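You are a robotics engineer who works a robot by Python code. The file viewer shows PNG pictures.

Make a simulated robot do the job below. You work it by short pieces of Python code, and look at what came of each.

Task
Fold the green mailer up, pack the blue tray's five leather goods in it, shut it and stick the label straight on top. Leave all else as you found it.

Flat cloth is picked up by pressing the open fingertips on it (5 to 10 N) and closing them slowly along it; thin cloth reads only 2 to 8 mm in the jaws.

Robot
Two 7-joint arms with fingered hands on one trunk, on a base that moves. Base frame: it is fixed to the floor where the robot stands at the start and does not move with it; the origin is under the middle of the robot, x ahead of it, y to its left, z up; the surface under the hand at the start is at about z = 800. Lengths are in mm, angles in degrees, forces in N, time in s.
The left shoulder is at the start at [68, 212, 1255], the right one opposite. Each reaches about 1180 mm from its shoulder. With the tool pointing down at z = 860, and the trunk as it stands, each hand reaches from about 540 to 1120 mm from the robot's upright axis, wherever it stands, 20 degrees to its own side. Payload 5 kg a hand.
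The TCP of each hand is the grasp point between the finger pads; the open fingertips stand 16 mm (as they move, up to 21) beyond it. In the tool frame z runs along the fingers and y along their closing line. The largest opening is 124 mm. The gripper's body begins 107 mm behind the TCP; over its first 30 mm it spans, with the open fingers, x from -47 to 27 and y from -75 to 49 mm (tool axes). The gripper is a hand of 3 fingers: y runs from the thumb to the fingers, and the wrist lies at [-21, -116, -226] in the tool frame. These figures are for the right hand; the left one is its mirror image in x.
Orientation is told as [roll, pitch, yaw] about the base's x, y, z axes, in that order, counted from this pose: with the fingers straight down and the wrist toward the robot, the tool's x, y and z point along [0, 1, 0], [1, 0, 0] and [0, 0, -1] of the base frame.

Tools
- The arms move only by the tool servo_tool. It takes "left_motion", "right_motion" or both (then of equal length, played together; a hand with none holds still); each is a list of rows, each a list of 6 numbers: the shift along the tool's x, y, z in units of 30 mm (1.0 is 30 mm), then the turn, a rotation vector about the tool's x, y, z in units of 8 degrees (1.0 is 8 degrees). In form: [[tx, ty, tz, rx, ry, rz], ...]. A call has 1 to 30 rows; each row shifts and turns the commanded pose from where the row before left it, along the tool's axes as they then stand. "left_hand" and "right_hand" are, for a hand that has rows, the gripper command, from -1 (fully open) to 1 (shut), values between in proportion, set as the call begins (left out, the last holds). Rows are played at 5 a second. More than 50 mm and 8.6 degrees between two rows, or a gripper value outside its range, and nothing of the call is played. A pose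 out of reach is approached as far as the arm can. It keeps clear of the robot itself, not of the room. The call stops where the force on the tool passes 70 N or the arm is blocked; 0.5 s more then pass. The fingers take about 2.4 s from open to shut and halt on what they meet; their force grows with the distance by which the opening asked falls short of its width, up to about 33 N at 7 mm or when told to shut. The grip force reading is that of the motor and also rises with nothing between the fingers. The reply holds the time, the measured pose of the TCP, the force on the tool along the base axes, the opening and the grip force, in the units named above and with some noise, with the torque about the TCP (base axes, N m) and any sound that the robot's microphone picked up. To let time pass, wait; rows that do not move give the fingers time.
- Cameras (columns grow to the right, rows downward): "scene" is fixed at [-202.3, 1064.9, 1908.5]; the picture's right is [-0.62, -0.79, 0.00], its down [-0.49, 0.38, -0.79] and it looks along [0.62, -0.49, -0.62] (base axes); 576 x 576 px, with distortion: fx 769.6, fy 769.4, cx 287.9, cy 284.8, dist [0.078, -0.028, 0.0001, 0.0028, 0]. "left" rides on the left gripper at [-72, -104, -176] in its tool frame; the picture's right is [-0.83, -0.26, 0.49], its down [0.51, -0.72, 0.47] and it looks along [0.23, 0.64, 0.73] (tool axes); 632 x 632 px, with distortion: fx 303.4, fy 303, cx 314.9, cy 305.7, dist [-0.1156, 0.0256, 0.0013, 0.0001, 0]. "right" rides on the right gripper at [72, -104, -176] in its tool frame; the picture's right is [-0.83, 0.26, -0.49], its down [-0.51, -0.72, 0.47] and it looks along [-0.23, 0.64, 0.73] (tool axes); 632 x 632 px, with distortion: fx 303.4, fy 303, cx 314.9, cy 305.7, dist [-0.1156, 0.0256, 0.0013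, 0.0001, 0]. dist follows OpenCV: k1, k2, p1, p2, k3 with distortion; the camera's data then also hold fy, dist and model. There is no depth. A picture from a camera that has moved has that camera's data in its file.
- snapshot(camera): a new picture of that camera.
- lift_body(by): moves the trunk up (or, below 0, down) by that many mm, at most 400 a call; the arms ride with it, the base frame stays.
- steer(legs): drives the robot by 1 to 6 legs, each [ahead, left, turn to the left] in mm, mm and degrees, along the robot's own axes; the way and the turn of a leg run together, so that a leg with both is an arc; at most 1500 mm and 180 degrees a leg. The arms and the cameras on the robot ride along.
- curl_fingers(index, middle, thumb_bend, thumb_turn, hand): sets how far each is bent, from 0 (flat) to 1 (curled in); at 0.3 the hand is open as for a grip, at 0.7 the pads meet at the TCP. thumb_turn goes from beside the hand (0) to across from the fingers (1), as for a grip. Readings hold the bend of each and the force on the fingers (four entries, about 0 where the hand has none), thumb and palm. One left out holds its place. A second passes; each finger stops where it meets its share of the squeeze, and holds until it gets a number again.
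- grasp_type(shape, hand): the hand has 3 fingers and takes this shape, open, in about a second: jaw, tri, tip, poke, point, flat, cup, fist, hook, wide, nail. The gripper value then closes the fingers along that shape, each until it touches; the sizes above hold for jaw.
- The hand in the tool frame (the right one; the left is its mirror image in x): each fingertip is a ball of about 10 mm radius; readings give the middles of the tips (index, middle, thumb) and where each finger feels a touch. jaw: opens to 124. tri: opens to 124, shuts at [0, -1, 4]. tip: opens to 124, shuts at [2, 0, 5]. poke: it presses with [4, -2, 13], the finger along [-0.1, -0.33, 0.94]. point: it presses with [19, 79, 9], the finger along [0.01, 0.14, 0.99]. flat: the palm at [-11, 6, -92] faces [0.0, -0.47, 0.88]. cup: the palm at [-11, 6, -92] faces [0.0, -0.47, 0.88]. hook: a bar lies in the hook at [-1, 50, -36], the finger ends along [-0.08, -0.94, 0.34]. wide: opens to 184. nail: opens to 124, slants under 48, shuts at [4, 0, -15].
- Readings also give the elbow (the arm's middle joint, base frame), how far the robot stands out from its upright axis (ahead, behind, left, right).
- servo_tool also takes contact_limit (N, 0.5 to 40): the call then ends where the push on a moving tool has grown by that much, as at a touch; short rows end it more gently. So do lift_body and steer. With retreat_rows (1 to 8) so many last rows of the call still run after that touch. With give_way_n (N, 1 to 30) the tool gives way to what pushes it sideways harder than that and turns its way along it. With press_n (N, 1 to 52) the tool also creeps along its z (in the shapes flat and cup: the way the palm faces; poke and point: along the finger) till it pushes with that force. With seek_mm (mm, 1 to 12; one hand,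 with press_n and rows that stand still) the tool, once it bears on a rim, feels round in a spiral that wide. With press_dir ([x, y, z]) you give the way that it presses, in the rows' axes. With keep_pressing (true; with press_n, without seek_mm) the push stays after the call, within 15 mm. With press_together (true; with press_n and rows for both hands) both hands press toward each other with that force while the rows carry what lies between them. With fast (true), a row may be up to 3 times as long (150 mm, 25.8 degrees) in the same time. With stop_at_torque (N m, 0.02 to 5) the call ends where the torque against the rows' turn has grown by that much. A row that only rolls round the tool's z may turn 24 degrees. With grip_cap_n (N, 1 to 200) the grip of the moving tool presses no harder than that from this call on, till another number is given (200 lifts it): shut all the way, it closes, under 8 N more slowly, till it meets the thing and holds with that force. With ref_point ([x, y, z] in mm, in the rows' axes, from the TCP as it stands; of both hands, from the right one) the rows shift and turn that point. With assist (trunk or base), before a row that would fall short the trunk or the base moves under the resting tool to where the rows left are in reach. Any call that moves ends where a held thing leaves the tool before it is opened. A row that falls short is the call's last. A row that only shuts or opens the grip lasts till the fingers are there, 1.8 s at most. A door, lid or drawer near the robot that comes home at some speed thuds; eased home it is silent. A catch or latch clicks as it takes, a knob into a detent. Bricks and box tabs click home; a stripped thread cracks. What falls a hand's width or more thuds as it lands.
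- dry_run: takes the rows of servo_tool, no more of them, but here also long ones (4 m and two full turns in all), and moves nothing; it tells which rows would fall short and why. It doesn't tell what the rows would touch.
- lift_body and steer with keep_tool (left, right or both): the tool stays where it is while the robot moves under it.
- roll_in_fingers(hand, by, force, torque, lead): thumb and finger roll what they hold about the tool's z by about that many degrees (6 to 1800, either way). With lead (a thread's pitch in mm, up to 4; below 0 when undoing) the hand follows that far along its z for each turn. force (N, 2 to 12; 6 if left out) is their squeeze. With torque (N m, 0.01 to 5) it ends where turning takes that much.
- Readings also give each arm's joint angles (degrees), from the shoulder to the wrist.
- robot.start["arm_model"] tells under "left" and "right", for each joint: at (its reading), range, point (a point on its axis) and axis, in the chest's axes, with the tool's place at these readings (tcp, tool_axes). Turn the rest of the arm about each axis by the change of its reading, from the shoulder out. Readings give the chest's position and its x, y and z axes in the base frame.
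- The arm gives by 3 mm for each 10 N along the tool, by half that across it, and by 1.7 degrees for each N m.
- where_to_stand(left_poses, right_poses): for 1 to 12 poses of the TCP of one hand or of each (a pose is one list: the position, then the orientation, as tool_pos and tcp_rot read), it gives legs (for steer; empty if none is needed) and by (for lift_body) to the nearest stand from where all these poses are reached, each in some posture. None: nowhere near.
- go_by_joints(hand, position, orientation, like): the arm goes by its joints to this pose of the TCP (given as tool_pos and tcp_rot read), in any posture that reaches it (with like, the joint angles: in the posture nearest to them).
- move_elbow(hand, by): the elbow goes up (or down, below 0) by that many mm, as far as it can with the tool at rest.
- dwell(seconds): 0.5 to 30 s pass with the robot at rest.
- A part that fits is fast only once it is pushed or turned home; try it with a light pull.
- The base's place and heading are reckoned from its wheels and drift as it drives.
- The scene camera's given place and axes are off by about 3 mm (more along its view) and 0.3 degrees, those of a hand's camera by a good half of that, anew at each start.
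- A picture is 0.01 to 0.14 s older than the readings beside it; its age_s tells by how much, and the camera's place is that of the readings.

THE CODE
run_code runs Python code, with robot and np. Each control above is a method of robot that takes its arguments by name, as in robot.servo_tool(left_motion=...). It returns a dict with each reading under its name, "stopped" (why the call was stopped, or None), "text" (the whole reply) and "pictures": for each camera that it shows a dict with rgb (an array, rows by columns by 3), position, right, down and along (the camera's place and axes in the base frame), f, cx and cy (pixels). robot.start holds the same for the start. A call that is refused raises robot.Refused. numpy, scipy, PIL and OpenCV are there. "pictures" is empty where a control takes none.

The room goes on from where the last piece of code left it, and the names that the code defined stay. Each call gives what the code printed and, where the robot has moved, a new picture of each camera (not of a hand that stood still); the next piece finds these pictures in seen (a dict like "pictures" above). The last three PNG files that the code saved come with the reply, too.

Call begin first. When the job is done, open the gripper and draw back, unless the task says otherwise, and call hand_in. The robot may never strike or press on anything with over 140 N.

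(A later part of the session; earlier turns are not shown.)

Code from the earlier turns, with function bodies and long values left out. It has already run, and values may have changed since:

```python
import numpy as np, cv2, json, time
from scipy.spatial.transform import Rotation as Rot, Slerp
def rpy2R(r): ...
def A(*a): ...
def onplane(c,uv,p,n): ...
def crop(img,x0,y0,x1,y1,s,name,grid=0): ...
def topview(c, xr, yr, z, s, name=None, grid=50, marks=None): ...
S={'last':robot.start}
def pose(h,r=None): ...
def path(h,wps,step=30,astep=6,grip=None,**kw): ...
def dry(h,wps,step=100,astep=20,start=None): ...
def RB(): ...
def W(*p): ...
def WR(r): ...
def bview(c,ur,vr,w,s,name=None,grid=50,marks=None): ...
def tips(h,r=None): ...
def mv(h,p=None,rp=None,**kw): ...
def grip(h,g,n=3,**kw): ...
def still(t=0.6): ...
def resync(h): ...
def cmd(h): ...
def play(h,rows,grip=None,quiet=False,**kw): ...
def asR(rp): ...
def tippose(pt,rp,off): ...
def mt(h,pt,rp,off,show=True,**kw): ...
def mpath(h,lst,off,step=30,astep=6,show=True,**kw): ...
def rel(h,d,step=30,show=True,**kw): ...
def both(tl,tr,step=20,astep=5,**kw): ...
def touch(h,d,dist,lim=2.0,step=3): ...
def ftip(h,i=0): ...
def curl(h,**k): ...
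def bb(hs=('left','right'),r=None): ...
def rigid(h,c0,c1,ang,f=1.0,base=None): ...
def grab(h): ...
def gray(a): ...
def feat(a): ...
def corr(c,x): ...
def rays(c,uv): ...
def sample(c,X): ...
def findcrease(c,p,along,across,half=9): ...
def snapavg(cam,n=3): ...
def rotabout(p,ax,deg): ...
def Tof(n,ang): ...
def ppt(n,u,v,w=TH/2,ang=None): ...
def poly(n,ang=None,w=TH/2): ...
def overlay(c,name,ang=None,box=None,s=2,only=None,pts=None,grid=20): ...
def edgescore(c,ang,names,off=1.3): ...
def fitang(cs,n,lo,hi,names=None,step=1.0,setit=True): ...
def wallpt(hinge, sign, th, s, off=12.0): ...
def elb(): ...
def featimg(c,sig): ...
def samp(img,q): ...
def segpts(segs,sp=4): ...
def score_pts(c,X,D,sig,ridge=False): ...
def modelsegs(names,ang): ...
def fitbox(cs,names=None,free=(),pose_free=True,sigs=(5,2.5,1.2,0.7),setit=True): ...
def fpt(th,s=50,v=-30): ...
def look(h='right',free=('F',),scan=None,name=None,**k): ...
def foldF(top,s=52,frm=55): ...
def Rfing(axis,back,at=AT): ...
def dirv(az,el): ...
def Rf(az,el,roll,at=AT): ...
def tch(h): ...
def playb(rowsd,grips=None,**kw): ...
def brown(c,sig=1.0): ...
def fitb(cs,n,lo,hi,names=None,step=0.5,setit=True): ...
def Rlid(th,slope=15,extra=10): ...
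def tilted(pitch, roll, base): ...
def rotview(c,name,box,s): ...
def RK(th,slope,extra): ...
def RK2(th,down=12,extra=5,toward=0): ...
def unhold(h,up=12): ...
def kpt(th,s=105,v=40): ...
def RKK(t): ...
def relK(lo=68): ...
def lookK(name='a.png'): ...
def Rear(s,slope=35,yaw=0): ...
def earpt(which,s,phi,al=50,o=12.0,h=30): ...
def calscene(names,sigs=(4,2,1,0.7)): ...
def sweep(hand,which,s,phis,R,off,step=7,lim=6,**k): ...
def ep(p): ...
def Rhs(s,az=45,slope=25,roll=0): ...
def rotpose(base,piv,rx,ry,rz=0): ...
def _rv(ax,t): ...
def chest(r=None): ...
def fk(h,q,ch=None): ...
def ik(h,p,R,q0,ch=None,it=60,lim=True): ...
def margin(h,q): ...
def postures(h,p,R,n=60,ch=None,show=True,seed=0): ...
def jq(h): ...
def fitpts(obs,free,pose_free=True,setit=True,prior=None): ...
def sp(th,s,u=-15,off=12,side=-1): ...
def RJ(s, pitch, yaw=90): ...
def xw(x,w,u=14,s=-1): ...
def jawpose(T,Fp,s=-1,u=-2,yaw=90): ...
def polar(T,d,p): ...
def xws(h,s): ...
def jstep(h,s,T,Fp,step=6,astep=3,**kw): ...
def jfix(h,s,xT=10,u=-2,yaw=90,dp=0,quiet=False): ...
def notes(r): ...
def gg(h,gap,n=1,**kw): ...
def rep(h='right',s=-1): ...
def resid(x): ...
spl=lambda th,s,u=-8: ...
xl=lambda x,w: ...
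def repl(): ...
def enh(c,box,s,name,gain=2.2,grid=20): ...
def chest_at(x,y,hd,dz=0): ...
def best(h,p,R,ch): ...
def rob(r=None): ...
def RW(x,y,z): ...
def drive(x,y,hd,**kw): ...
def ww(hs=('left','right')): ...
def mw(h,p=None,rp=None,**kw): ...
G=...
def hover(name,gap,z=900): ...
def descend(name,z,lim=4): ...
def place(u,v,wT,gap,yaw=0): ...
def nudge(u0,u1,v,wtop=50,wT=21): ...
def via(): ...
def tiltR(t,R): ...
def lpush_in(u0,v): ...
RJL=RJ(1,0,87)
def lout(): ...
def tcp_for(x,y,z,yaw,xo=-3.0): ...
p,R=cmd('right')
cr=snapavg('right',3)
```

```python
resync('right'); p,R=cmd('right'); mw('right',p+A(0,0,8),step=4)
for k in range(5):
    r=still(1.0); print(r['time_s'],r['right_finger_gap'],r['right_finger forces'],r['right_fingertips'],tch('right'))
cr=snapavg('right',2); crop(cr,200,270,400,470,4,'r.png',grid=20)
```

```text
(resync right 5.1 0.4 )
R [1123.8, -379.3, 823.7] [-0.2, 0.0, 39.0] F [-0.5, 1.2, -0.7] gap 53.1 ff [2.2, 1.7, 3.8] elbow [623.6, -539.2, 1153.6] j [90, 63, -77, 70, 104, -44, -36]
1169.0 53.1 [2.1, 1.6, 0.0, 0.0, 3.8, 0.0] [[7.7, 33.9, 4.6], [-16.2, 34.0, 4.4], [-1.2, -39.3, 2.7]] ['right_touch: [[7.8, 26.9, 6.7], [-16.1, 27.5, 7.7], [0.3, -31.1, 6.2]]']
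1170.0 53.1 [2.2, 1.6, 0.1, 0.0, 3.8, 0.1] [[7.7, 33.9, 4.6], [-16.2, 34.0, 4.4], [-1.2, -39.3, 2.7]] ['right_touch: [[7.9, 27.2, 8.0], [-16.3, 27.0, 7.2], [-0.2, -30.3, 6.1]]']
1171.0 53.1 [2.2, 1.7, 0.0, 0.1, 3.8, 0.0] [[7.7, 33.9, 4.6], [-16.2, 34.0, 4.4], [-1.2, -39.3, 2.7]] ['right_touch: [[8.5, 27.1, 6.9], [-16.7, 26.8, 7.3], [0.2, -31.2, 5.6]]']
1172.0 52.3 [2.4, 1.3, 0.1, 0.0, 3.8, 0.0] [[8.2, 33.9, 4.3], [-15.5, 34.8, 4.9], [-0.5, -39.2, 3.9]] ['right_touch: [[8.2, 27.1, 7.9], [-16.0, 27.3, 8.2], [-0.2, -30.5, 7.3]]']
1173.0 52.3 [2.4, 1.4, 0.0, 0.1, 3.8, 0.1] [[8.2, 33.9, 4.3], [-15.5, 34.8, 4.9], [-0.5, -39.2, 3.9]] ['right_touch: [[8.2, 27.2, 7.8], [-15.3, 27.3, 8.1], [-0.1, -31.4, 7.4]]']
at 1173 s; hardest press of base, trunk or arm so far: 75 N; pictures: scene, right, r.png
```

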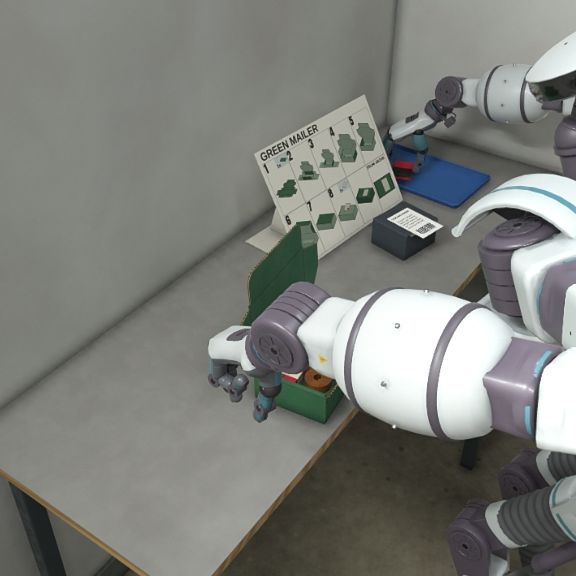

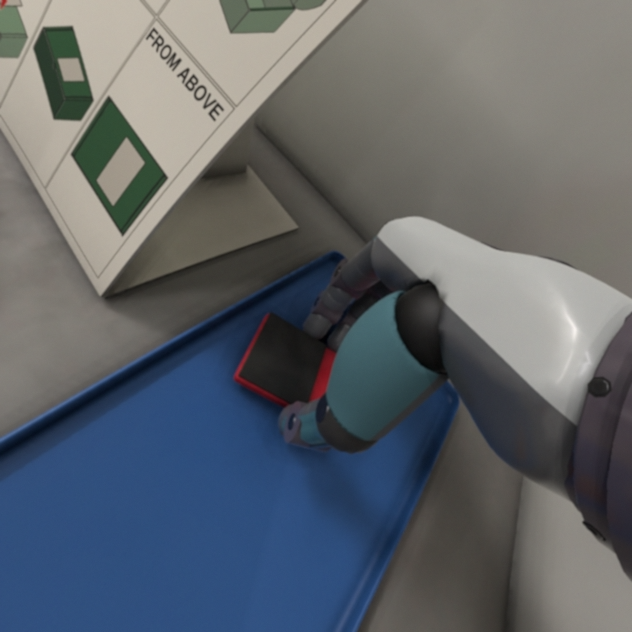

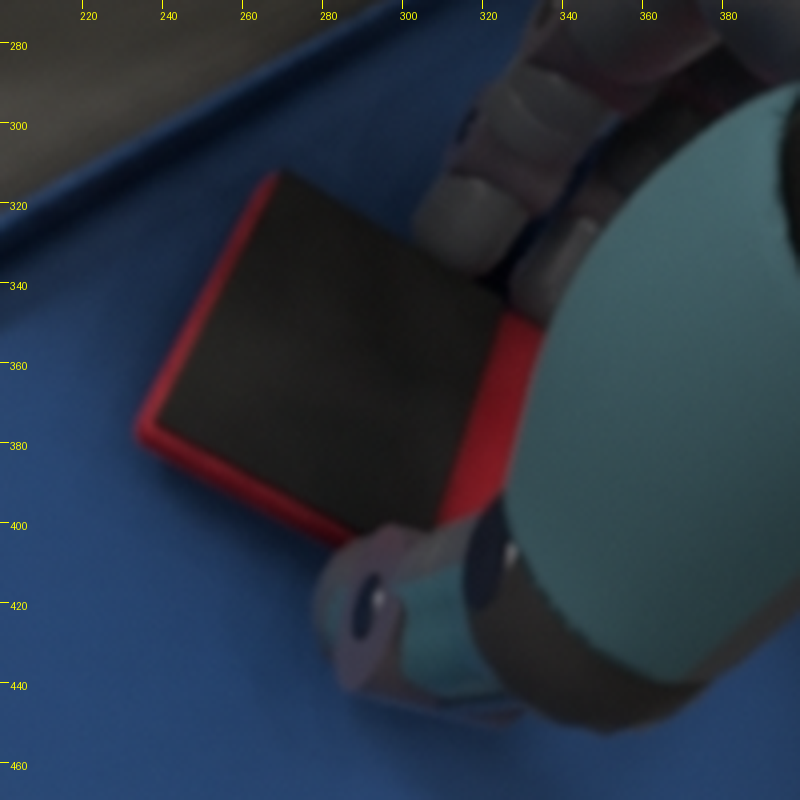

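```python
Rt=Rot.from_euler('z',13.3,degrees=True).as_matrix()@rpy2R([10,0,0])
print((Rt@A(1,0,0)).round(2))
pc=A(1058.3,-366.5,0)+Rot.from_euler('z',13.3,degrees=True).apply(A(0,3-2,0))
path('right',[(A(1100,-385,832),rpy2R([0,0,30])),(A(1075,-388,842),Rt),(pc+A(0,0,842),Rt)],step=10,astep=4,quiet=True); ww('right'); print(tch('right'))
mw('right',pc+A(0,0,826),Rt,step=2,contact_limit=1.5); print(tch('right'),tips('right').round(1).tolist())
cr=snapavg('right',2); crop(cr,160,250,400,490,3.6,'r.png',grid=20)
```

```text
[-0.23  0.96  0.17]
R [1057.8, -365.0, 843.4] [10.1, -0.2, 13.3] F [-1.0, -0.3, -0.6] gap 52.3 ff [2.6, 1.5, 4.1] elbow [559.7, -585.6, 1188.6] j [92, 74, -83, 89, 87, -36, 12]
['right_touch: [[8.3, 27.7, 7.1], [-16.1, 27.0, 8.1], [0.3, -31.4, 7.0]]']
R [1058.6, -363.9, 827.4] [10.2, -0.2, 13.4] F [-0.2, -0.8, 0.0] gap 51.6 ff [2.0, 1.9, 3.8] elbow [558.2, -585.7, 1181.1] j [90, 73, -83, 88, 87, -34, 11]
['right_touch: [[7.8, 27.3, 8.3], [-15.8, 27.5, 8.1], [0.2, -30.3, 6.0]]'] [[1090.1, -347.6, 824.1], [1095.8, -369.8, 820.0], [1020.4, -372.8, 823.3]]
at 1178 s; hardest press of base, trunk or arm so far: 75 N; pictures: scene, right, r.png
```

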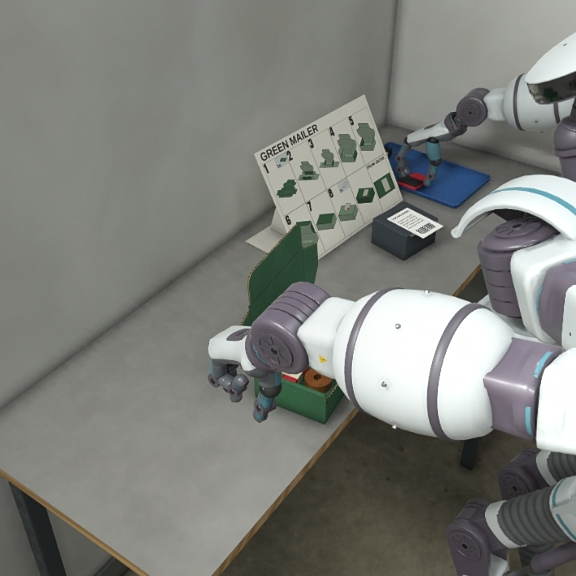

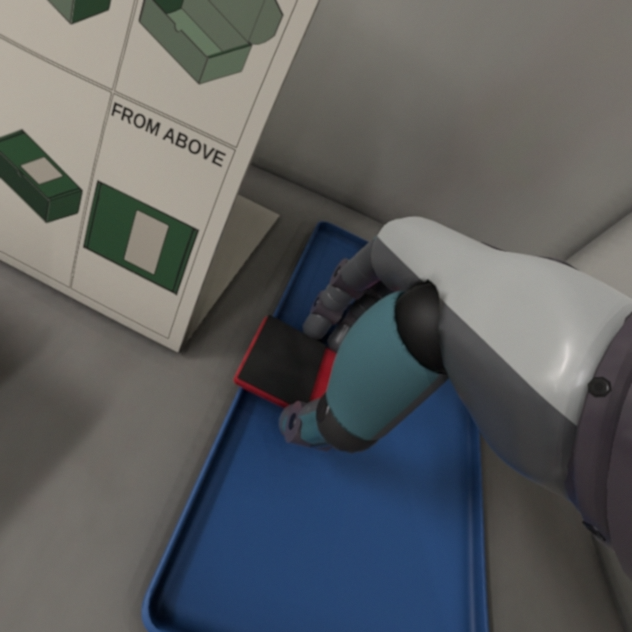

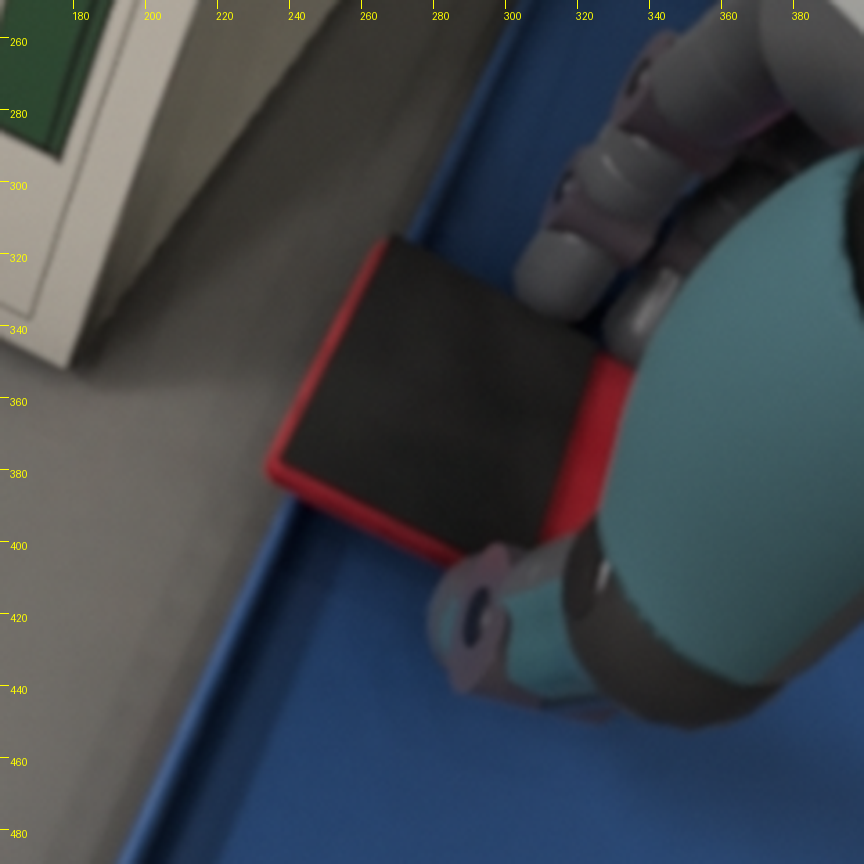

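```python
mw('right',pc+A(0,0,820),Rt,step=1,contact_limit=2.0); print(tch('right'),tips('right').round(1).tolist())
r=still(0.8); print(r['right_mean force'],r['right_finger forces'],tch('right'))
cr=snapavg('right',2); crop(cr,160,250,400,490,3.6,'r.png',grid=20)
```

```text
R [1058.5, -364.0, 827.2] [10.2, -0.2, 13.4] F [-0.2, 0.1, 1.9] gap 51.6 ff [2.2, 1.9, 3.6] elbow [558.2, -585.7, 1181.1] j [90, 73, -83, 88, 87, -34, 11]
  STOPPED: stopped in row 4 (right hand): the force on the tool changed by as much as was asked; the commanded pose now lies on the row's line, as far along as the tool got
['right_touch: [[8.6, 27.1, 8.4], [-15.9, 26.9, 7.5], [0.5, -31.4, 6.6]]'] [[1090.0, -347.7, 823.9], [1095.7, -369.9, 819.8], [1020.3, -372.9, 823.1]]
[0.19, -0.2, 1.12] [2.2, 2.0, 0.0, 0.0, 3.9, 0.0] ['right_touch: [[8.6, 26.8, 7.9], [-16.0, 27.0, 7.4], [-0.5, -31.0, 7.3]]']
at 1180 s; hardest press of base, trunk or arm so far: 75 N; pictures: scene, r.png
```

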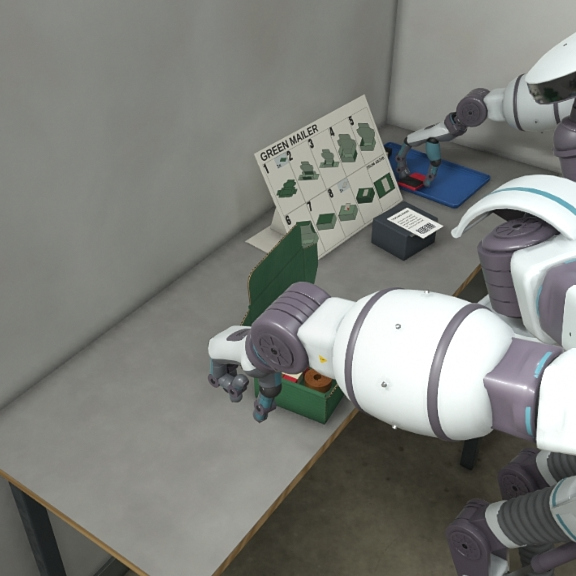

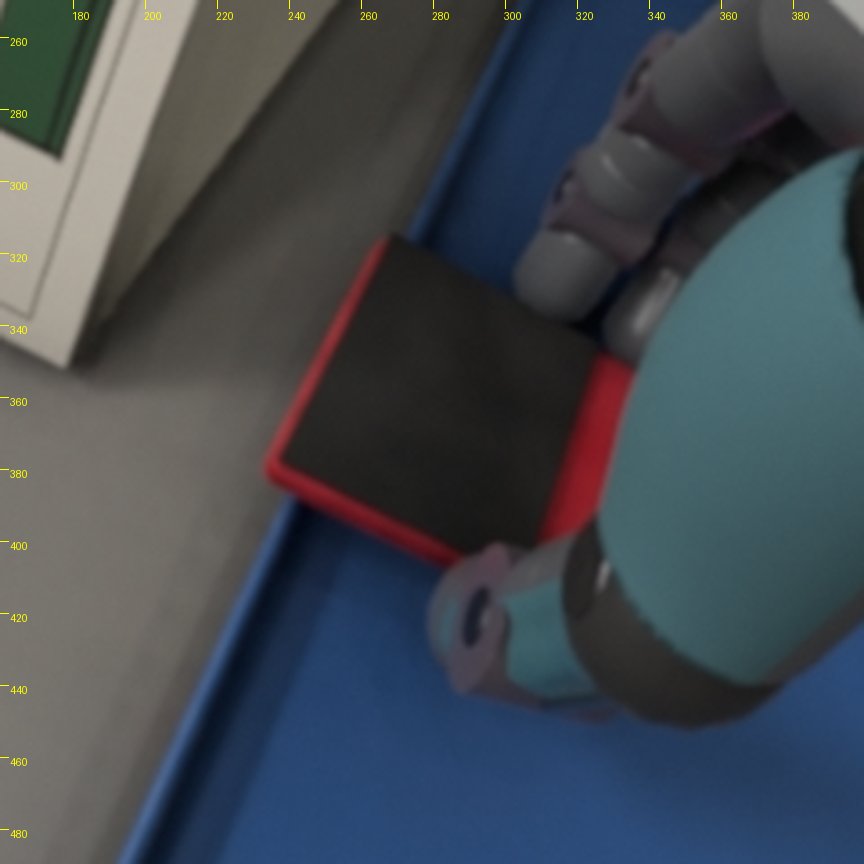

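```python
gg('right',63,n=4,grip_cap_n=9); resync('right'); ww('right')
p,R=cmd('right'); mw('right',p+R@A(3,-1,0),step=2)
p,R=cmd('right'); mw('right',p+R@A(0,0,8),step=1.2,contact_limit=2); print(tips('right').round(1).tolist())
r=grip('right',1.0,n=6,grip_cap_n=9); ww('right'); print(S['last']['right_fingertips'],tch('right'))
resync('right'); p,R=cmd('right'); mw('right',p+A(0,0,12),step=4)
for k in range(3):
    r=still(1.0); print(r['time_s'],r['right_finger_gap'],r['right_finger forces'],r['right_fingertips'],tch('right'))
cr=snapavg('right',2); crop(cr,160,250,400,490,3.6,'r.png',grid=20)
```

```text
R [1057.7, -364.6, 826.1] [10.2, -0.2, 13.4] F [-0.1, 0.3, 0.6] gap 62.2 ff [0.0, 0.0, 0.0] elbow [558.2, -585.7, 1181.1] j [90, 73, -83, 88, 87, -34, 11]
R [1056.8, -361.8, 825.6] [10.2, -0.2, 13.4] F [-0.8, 1.3, -0.3] gap 62.2 ff [0.0, 0.0, 0.1] elbow [558.9, -585.1, 1182.8] j [90, 73, -83, 88, 86, -34, 12]
R [1056.5, -361.0, 823.5] [10.2, -0.2, 13.4] F [-0.1, 1.0, 0.4] gap 62.8 ff [0.0, 0.2, 0.0] elbow [556.9, -584.9, 1179.8] j [90, 73, -83, 88, 86, -34, 12]
  STOPPED: stopped in row 6 (right hand): the force on the tool changed by as much as was asked; the commanded pose now lies on the row's line, as far along as the tool got
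[[1094.2, -343.6, 819.5], [1099.6, -365.2, 816.8], [1014.2, -370.8, 819.4]]
R [1056.5, -361.0, 823.4] [10.2, -0.1, 13.4] F [0.4, -1.0, 0.1] gap 52.7 ff [5.3, 3.2, 8.4] elbow [556.9, -584.9, 1179.8] j [90, 73, -83, 88, 86, -34, 12]
[[8.4, 36.0, 5.4], [-15.4, 35.7, 4.8], [0.1, -37.7, 3.4]] ['right_touch: [[9.0, 28.7, 5.2], [-16.1, 27.8, 4.7], [0.4, -29.2, 3.9]]']
R [1056.6, -360.7, 835.4] [10.2, -0.2, 13.4] F [0.0, 0.0, -0.5] gap 52.7 ff [5.4, 3.1, 8.3] elbow [554.4, -584.2, 1184.8] j [90, 74, -82, 89, 86, -35, 12]
1187.7 52.7 [5.2, 3.0, 0.0, 0.0, 8.4, 0.0] [[8.4, 36.0, 5.4], [-15.4, 35.7, 4.8], [0.1, -37.7, 3.4]] ['right_touch: [[9.1, 27.9, 5.2], [-16.6, 28.7, 5.4], [-0.5, -30.3, 4.0]]']
1188.7 53.0 [5.7, 2.9, 0.1, 0.1, 8.6, 0.0] [[8.4, 36.0, 5.4], [-15.4, 35.7, 4.8], [0.1, -37.7, 3.4]] ['right_touch: [[9.2, 28.9, 5.2], [-15.8, 26.8, 5.3], [-0.3, -30.1, 3.9]]']
1189.7 53.3 [5.4, 2.9, 0.1, 0.0, 8.2, 0.1] [[8.4, 36.0, 5.4], [-15.4, 35.7, 4.8], [1.1, -37.3, 2.3]] ['right_touch: [[9.2, 27.9, 5.0], [-15.6, 28.5, 5.5], [1.1, -30.3, 3.6]]']
at 1190 s; hardest press of base, trunk or arm so far: 75 N; pictures: scene, right, r.png
```

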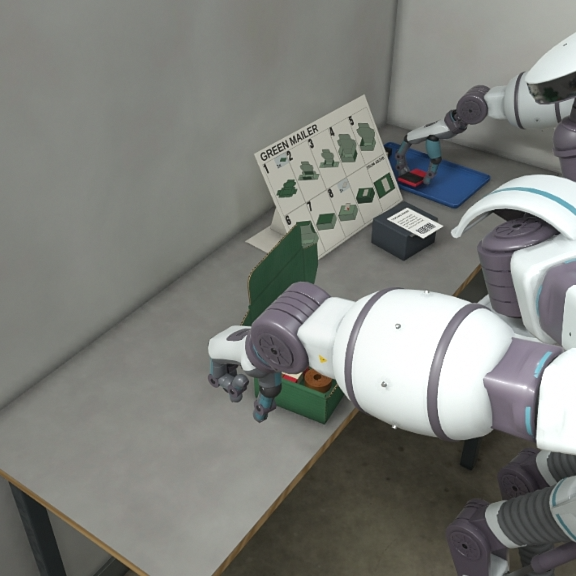

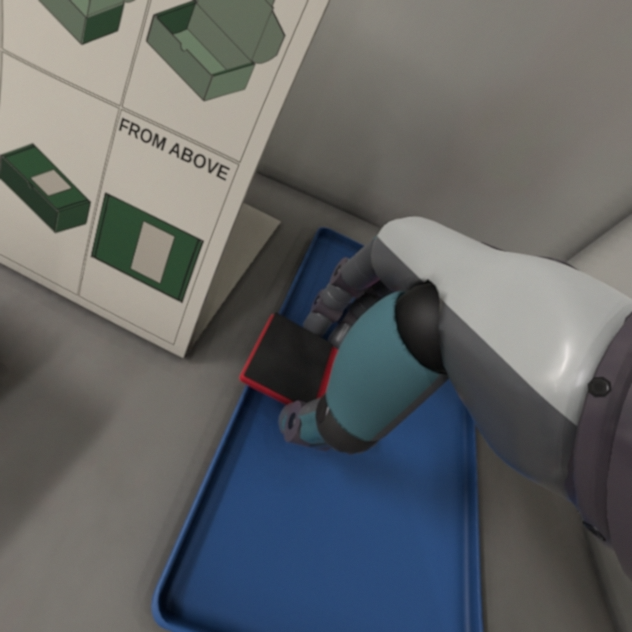

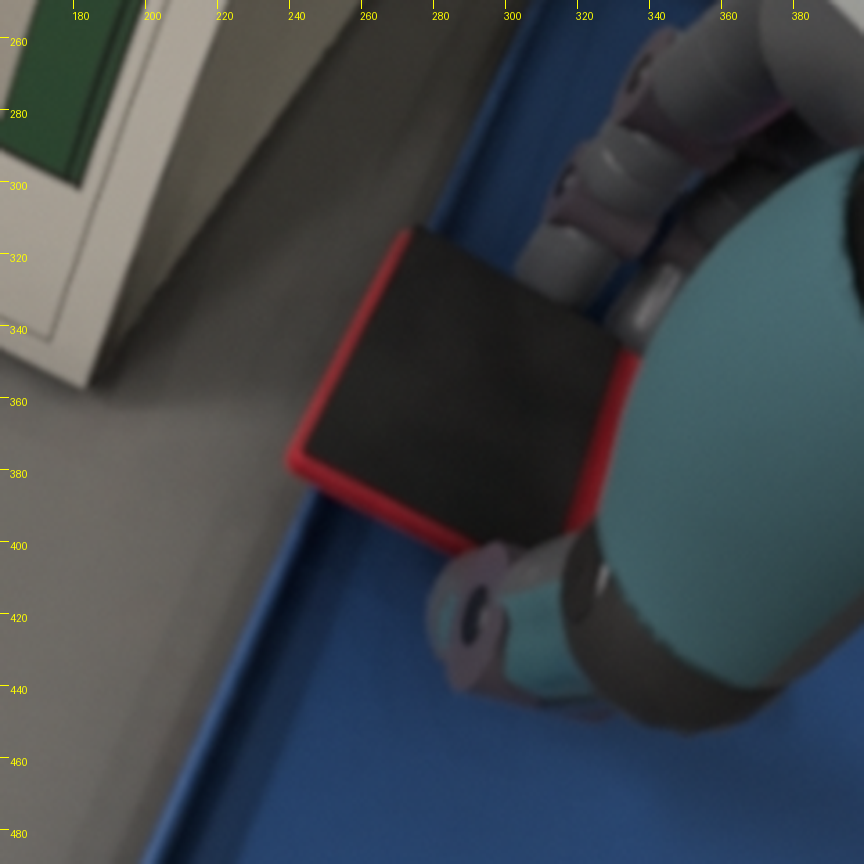

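```python
p,R=pose('right'); e=[R.T@(onplane(cr,uv,p+R@A(0,0,3.5),R[:,2])-p) for uv in ((272,312),(240,376))]; print(np.round(e,1))
xoW=np.mean([k[0] for k in e])-45.5; print(xoW)
mw('right',(1040,-395,880),[0,0,15],step=15,astep=4)
path('right',via()+[(W(-2,-48,115),WR((0,0,0)))],step=25,quiet=True); ww('right'); print(tch('right'))
cr=snapavg('right',2); cl=snapavg('left',2); fitbox([cr,cl],['base','F','K','lid','tuck','wL','SL','SR'],free=[],sigs=(1.2,0.7)); bview(cr,(-90,90),(-130,130),24.3,3.2,'t.png',grid=25)
```

```text
[[ 42.7  22.5   3.5]
 [ 43.7 -31.8   3.5]]
-2.323069089599201
R [1040.9, -395.5, 880.3] [0.4, 0.3, 14.9] F [0.2, 1.5, -0.1] gap 53.0 ff [5.4, 3.0, 8.2] elbow [533.7, -598.7, 1205.3] j [93, 78, -81, 95, 75, -42, 16]
R [671.8, 278.3, 915.5] [0.1, -0.1, 23.8] F [0.3, -0.3, -0.7] gap 51.2 ff [5.2, 3.2, 8.3] elbow [788.0, -171.6, 1082.1] j [95, 13, -90, 130, 33, -103, 92]
['right_touch: [[9.5, 28.3, 6.3], [-15.7, 27.6, 5.1], [-0.7, -30.5, 4.7]]']
fit (array([-1.7,  1.9]), np.float64(-0.07)) {} score 319.0
at 1199 s; hardest press of base, trunk or arm so far: 75 N; pictures: scene, right, t.png
```

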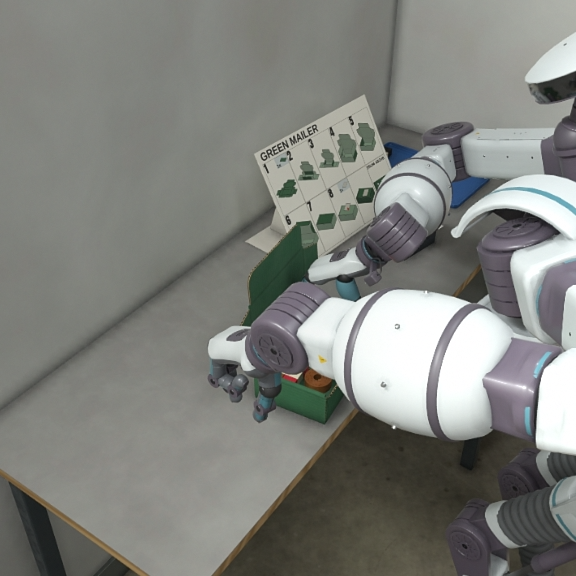

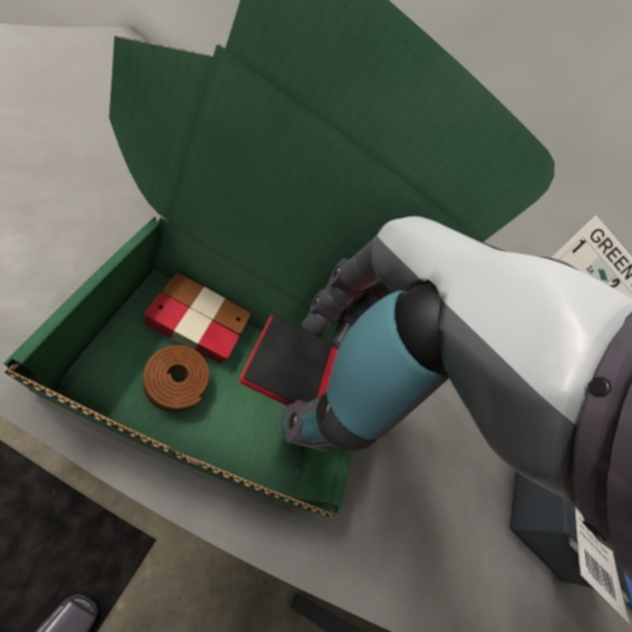

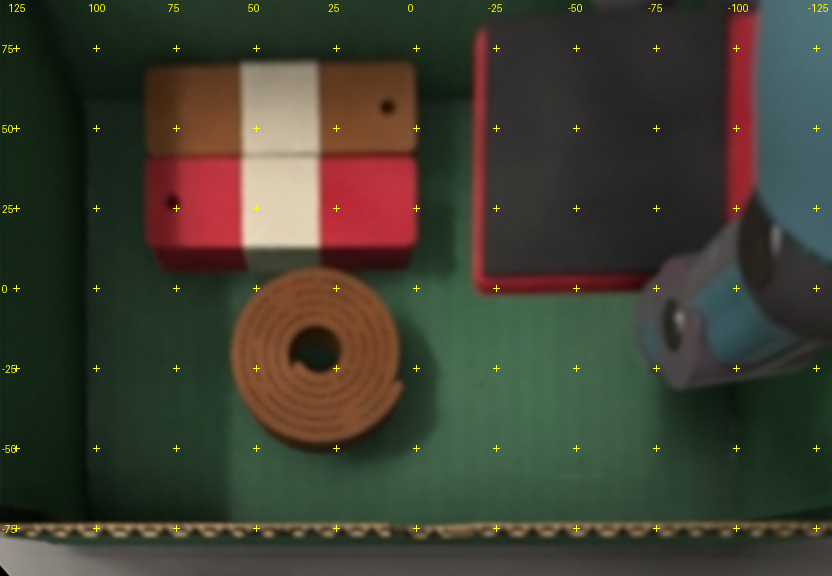

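```python
resync('right')
mv('right',(2,-47,70),(0,0,0),step=12); mv('right',(2,-47,32),(0,0,0),step=6,contact_limit=2.5)
mv('right',(2,-47,15),(0,0,0),step=2,contact_limit=2)
gg('right',63,n=4); bb('right'); resync('right')
rel('right',(0,0,98),step=10)
cr=snapavg('right',2); cl=snapavg('left',2); fitbox([cr,cl],['base','F','K','lid','tuck','wL','SL','SR'],free=[],sigs=(1.2,0.7)); bview(cl,(-90,90),(-130,130),12,3.2,'t.png',grid=25)
path('right',via()[::-1],step=35,quiet=True); ww('right')
mw('right',(1170,-470,920),[0,0,15],step=25)
cr=snapavg('right',3); topview(cr,(1140,1300),(-500,-300),826,4,'t1.png',grid=25); crop(cr,160,240,340,400,5,'r.png',grid=20)
```

```text
R [  2.6 -46.1  70. ] [0.1 0.2 0.5] F [-0.3 -0.1 -0.4] tips [[37.5, -36.4, 64.5], [38.4, -61.2, 65.0], [-35.2, -46.1, 66.3]] gap 51.2 ff [5.2, 3.1, 0.0, 0.0, 8.4, 0.0]
R [  3.8 -44.9  31.6] [0.2 0.1 0.5] F [-0.5  0.2  0.7] tips [[39.0, -36.7, 27.7], [40.3, -59.4, 27.0], [-34.0, -44.8, 27.9]] gap 53.0 ff [5.8, 4.2, 0.0, 0.0, 9.3, 0.0]
R [  2.5 -45.7  19.5] [0.2 0.2 0.4] F [ 0.5 -1.   0.3] tips [[37.6, -37.6, 15.5], [39.0, -60.2, 14.8], [-34.8, -45.1, 16.2]] gap 53.1 ff [5.9, 3.7, 0.0, 0.0, 10.0, 0.1]
  STOPPED: stopped in row 9 (right hand): the force on the tool changed by as much as was asked; the commanded pose now lies on the row's line, as far along as t
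R [  2.6 -45.7  19.6] [0.2 0.1 0.4] F [-0.6 -0.4  0.6] tips [[42.6, -37.5, 14.9], [43.8, -60.7, 15.2], [-41.0, -45.8, 15.6]] gap 64.0 ff [0.0, 0.5, 0.1, 0.0, 0.0, 0.1]
R [  1.9 -45.5 116.3] [0.2 0.2 0.5] F [-0.6 -0.3  0. ] tips [[42.7, -38.1, 111.8], [43.2, -60.2, 111.9], [-41.7, -45.7, 112.4]] gap 63.2 ff [0.0, 0.0, 0.0, 0.1, 0.1, 0.0]
fit (array([ 4.6, -1.6]), np.float64(1.25)) {} score 293.9
R [1010.1, -399.7, 963.0] [-0.2, 0.0, 19.6] F [-0.1, 0.2, 0.1] gap 63.2 ff [0.0, 0.0, 0.0] elbow [496.7, -614.9, 1233.2] j [99, 83, -79, 101, 82, -48, 8]
R [1169.4, -471.6, 922.5] [-0.2, 0.1, 15.1] F [0.6, 0.2, 0.1] gap 63.2 ff [0.0, 0.0, 0.0] elbow [620.8, -546.3, 1190.3] j [99, 65, -77, 66, 90, -48, -9]
at 1217 s; hardest press of base, trunk or arm so far: 75 N; pictures: scene, right, t.png, t1.png, r.png
```

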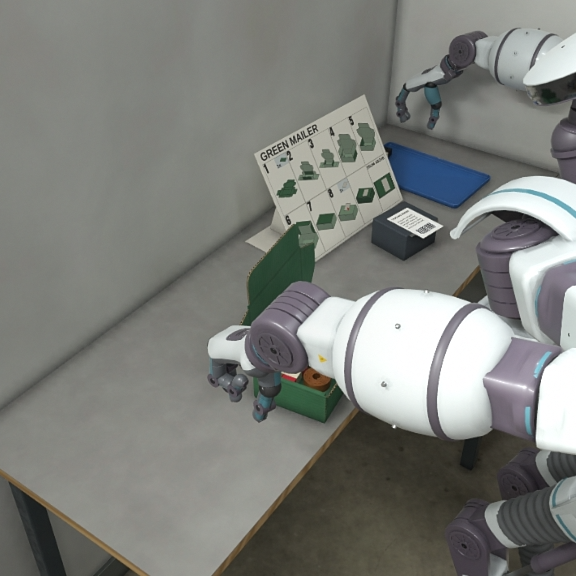

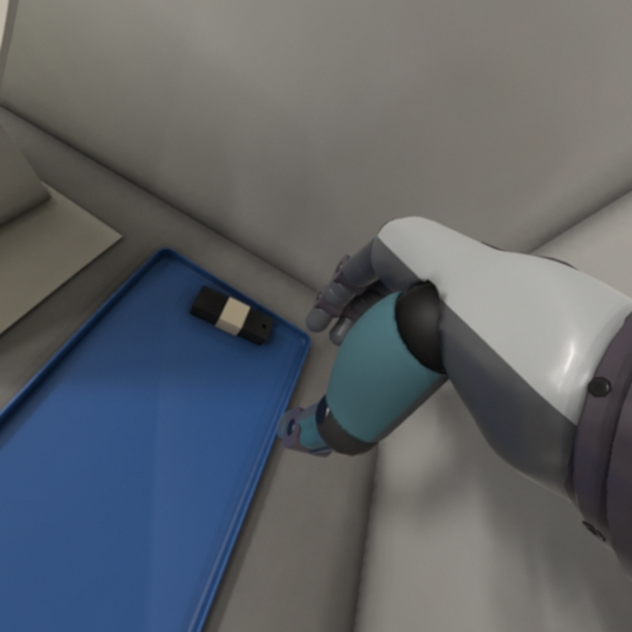

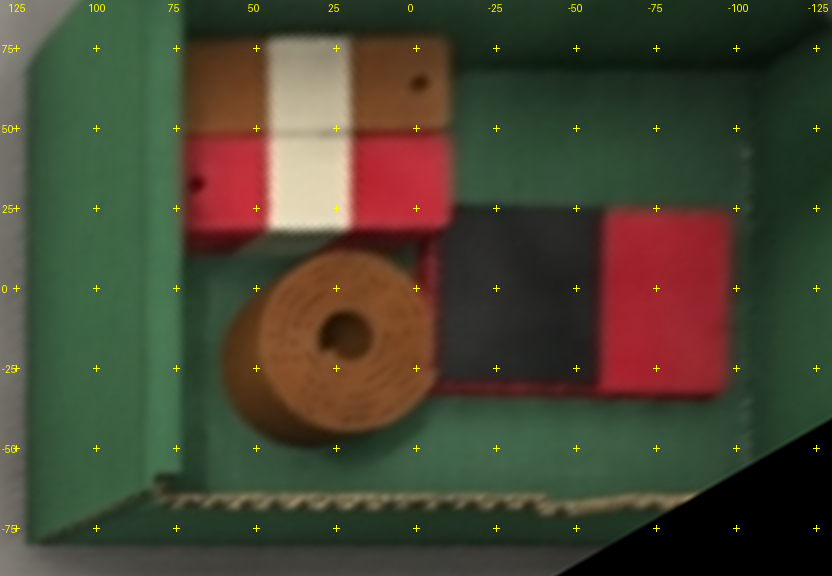

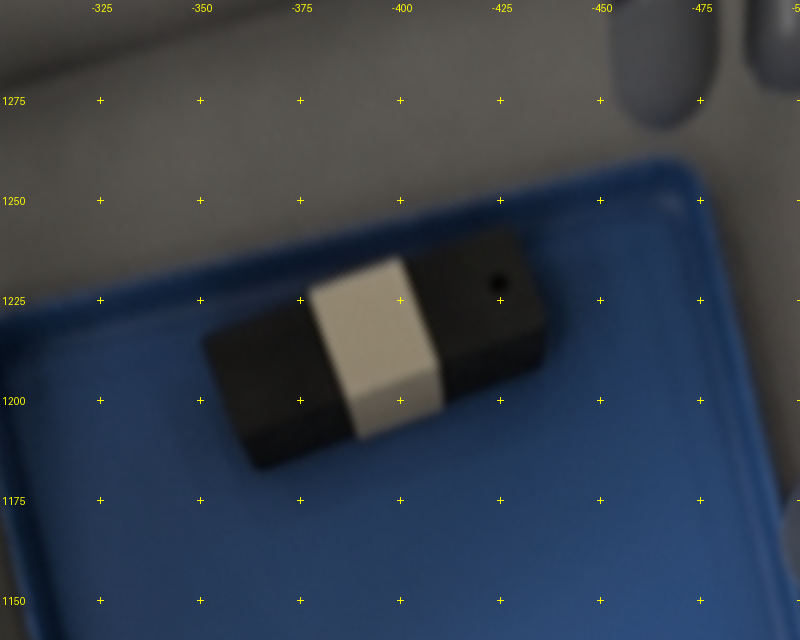

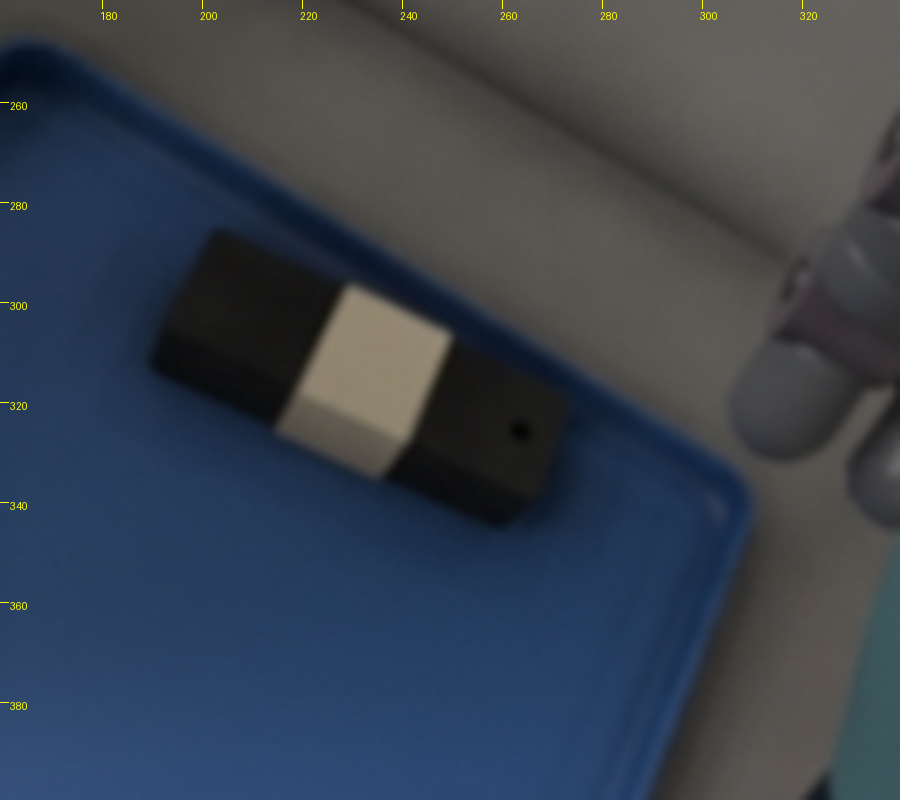

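```python
gg('right',44,n=3,grip_cap_n=200); resync('right')
G['black']=(1215,-394.2,20.3)
p,R=tcp_for(*G['black'][:2],880,20.3)
r=dry('right',[(p,R),(p-A(0,0,48),R)],step=30)
mw('right',p,R,step=20); resync('right')
p,R=tcp_for(*G['black'][:2],850,20.3); mw('right',p,R,step=10)
p,R=tcp_for(*G['black'][:2],833,20.3); mw('right',p,R,step=2,contact_limit=1.5); print(tips('right').round(1).tolist())
cr=snapavg('right',2); crop(cr,200,250,400,450,4.4,'r.png',grid=20)
```

```text
6 rows: every row is in reach
right fingertips at the last pose, as now bent (base frame): [[1240.0, -373.0, 828.0], [1249.0, -395.0, 828.0], [1183.0, -402.0, 830.0]]
R [1213.8, -390.8, 880.8] [0.1, 0.3, 20.0] F [0.4, 0.4, 1.4] gap 44.4 ff [0.0, 0.1, 0.1] elbow [678.4, -493.6, 1166.0] j [98, 56, -78, 59, 90, -47, -13]
R [1214.8, -392.6, 850.5] [0.0, -0.5, 20.5] F [0.3, -0.1, 0.3] gap 44.4 ff [0.1, 0.0, 0.1] elbow [675.1, -492.6, 1153.6] j [96, 55, -77, 58, 91, -44, -15]
R [1214.1, -392.0, 833.4] [-0.1, -0.5, 20.4] F [0.5, -0.5, 0.2] gap 44.4 ff [0.0, 0.0, 0.1] elbow [678.2, -488.1, 1142.7] j [94, 54, -76, 56, 92, -43, -16]
[[1240.6, -373.8, 828.6], [1250.2, -396.6, 828.4], [1182.7, -404.0, 830.2]]
at 1224 s; hardest press of base, trunk or arm so far: 75 N; pictures: scene, right, r.png
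```

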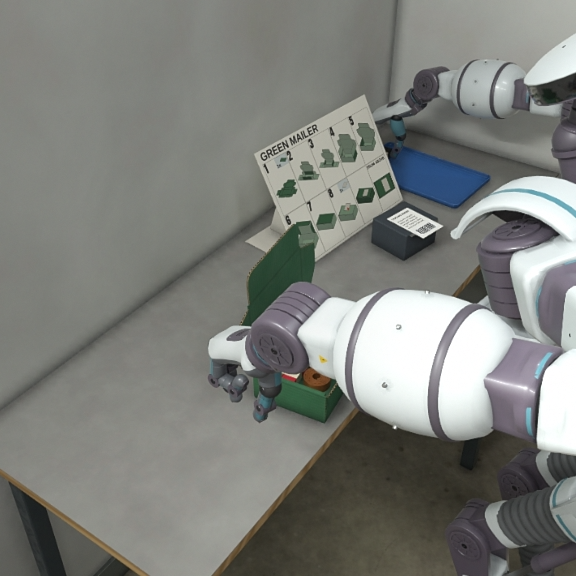

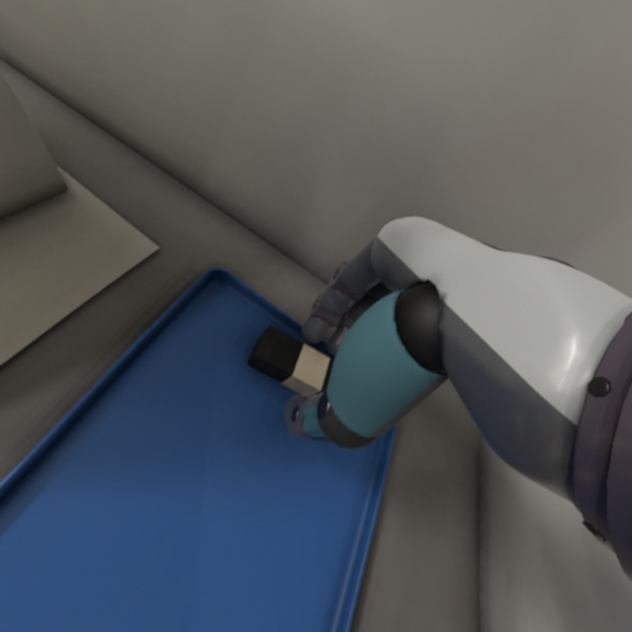

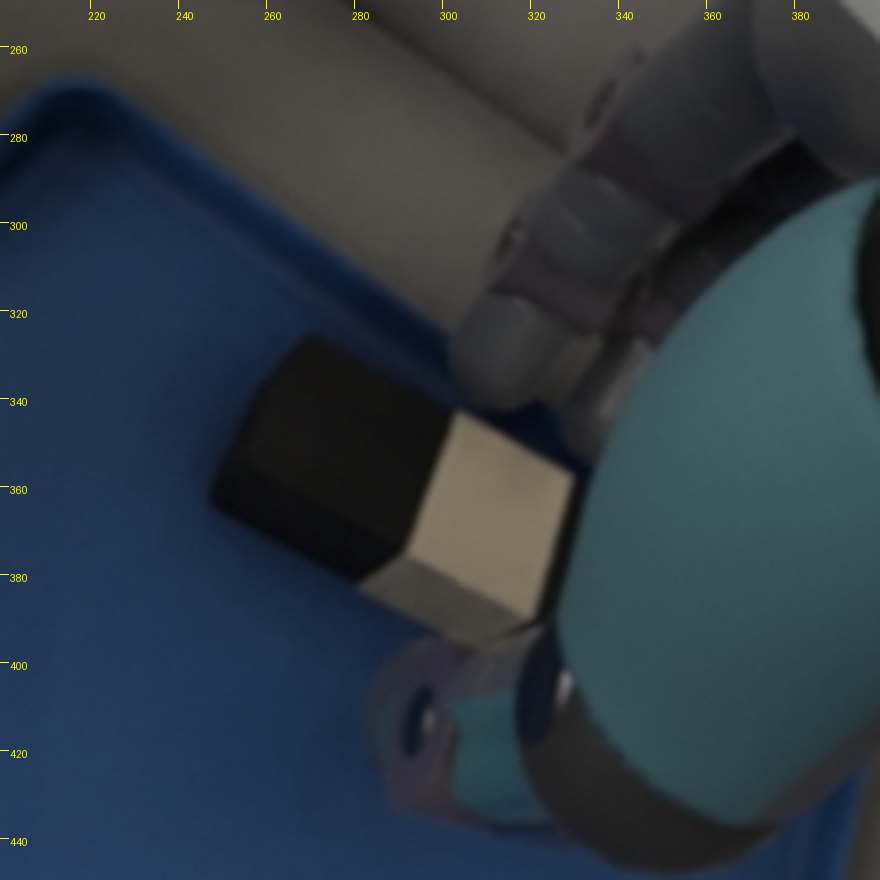

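```python
p,R=cmd('right'); mw('right',p+R@A(0,-38,0),step=3,contact_limit=2.5)
p,R=cmd('right'); mw('right',p+R@A(0,8,0),step=4)
cr=snapavg('right',2); topview(cr,(1120,1280),(-500,-300),826,4,'t1.png',grid=25); print(tips('right').round(1).tolist())
```

```text
R [1178.0, -405.0, 833.5] [-0.1, -0.5, 20.4] F [0.1, 0.1, -0.5] gap 44.4 ff [0.0, 0.1, 0.0] elbow [647.7, -519.9, 1153.0] j [93, 60, -78, 64, 91, -41, -13]
R [1186.7, -401.8, 833.4] [0.0, -0.4, 20.5] F [-0.5, -1.3, -0.1] gap 44.4 ff [0.1, 0.0, 0.1] elbow [652.7, -514.2, 1151.3] j [93, 59, -77, 62, 91, -42, -14]
[[1213.1, -383.6, 828.5], [1222.8, -406.3, 828.3], [1155.4, -413.8, 830.3]]
at 1227 s; hardest press of base, trunk or arm so far: 75 N; pictures: scene, right, t1.png
```

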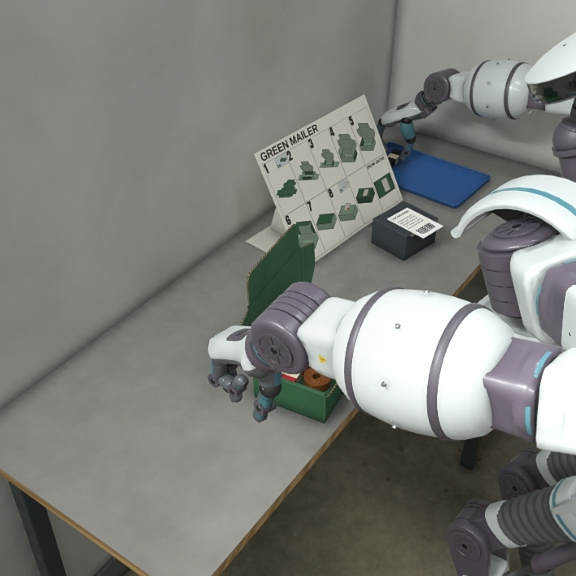

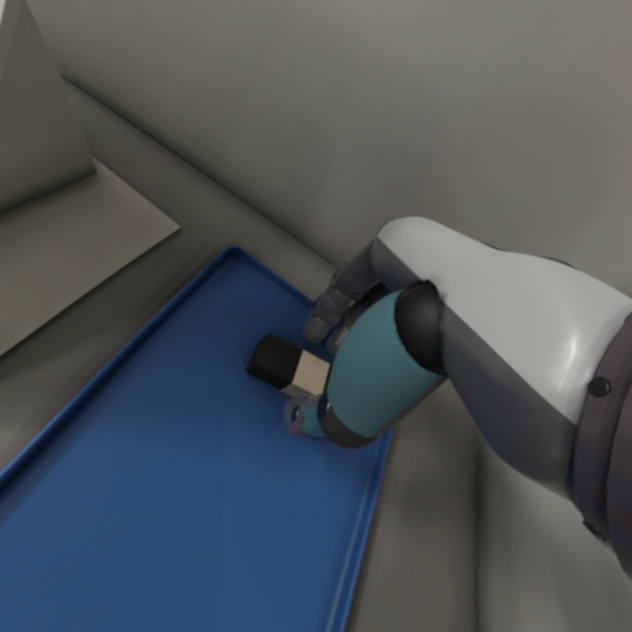

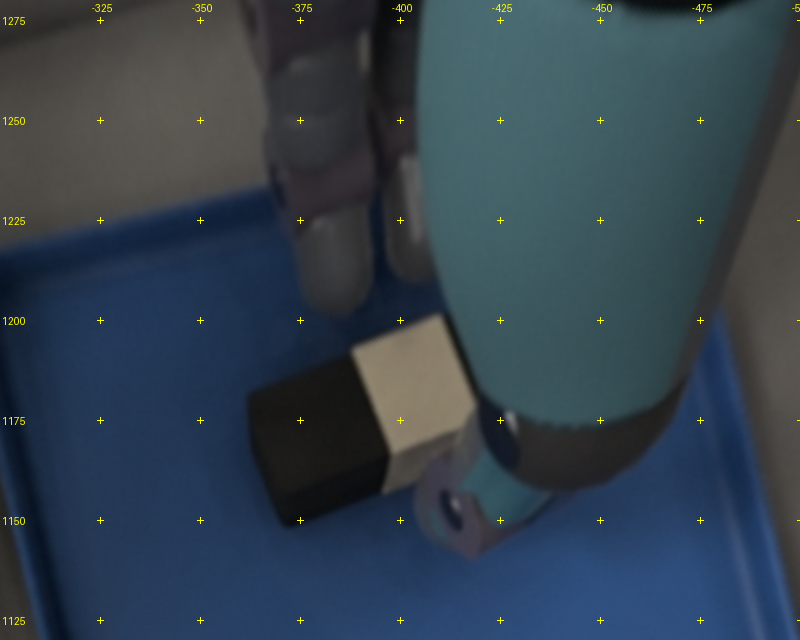

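```python
resync('right'); p,R=tcp_for(1184,-404.5,823,20.4); mw('right',p,R,step=3,contact_limit=2.5)
r=grip('right',1.0,n=5,grip_cap_n=12); ww('right')
resync('right'); p,R=cmd('right'); mw('right',p+A(0,0,45),step=10)
mw('right',(1040,-410,930),[0,0,20],step=25)
cl=snapavg('left',2); fitbox([cl],['base','F','K','lid','tuck','wL','SL','SR'],free=['K'],sigs=(1.2,0.7))
R0=RB()@RJ(1,0,90)
wps=[(W(-50,300,220),RB()@RJ(1,0,55)),(W(-12,170,125),R0),(W(-8,45,100),RB()@tiltR(-3,RJ(1,0,90))),(W(-10,-40,96),RB()@tiltR(-6,RJ(1,0,90))),(W(-38,-48,60),RB()@tiltR(-8,RJL)),(W(-47,-50,34),RB()@tiltR(-6,RJL))]
r=dry('left',wps+[(W(-47,-50,19),RB()@tiltR(-6,RJL)),(W(8,-50,19),RB()@tiltR(2,RJL))],step=50,astep=8)
```

```text
R [1182.4, -401.5, 821.2] [-0.4, 0.0, 20.5] F [-0.5, 0.1, 0.1] gap 44.4 ff [0.0, 0.0, 0.0] elbow [653.3, -510.2, 1148.4] j [92, 58, -77, 63, 90, -41, -13]
R [1182.3, -401.5, 821.1] [-0.3, 0.0, 20.5] F [0.3, -0.2, 0.3] gap 24.4 ff [6.9, 3.6, 10.5] elbow [653.3, -510.2, 1148.4] j [92, 58, -77, 63, 90, -41, -13]
R [1182.0, -401.6, 868.2] [-0.1, 0.2, 20.4] F [-0.6, 0.3, 0.0] gap 24.2 ff [6.8, 3.7, 10.4] elbow [645.8, -519.2, 1161.2] j [95, 60, -76, 65, 89, -45, -11]
R [1039.0, -408.9, 930.6] [0.1, 0.2, 19.8] F [-0.5, -0.4, -0.7] gap 24.2 ff [6.8, 3.8, 10.4] elbow [522.5, -602.6, 1217.1] j [95, 80, -77, 94, 84, -46, 4]
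fit (array([ 1.2, -2.5]), np.float64(0.17)) {'K': 87.2} score 199.9
Traceback (most recent call last):
  File "code163", line 8, in <module>
    r=dry('left',wps+[(W(-47,-50,19),RB()@tiltR(-6,RJL)),(W(8,-50,19),RB()@tiltR(2,RJL))],step=50,astep=8)
Refused: the rows must be a list of 1 to 30 entries
at 1234 s; hardest press of base, trunk or arm so far: 75 N; pictures: scene, right
```

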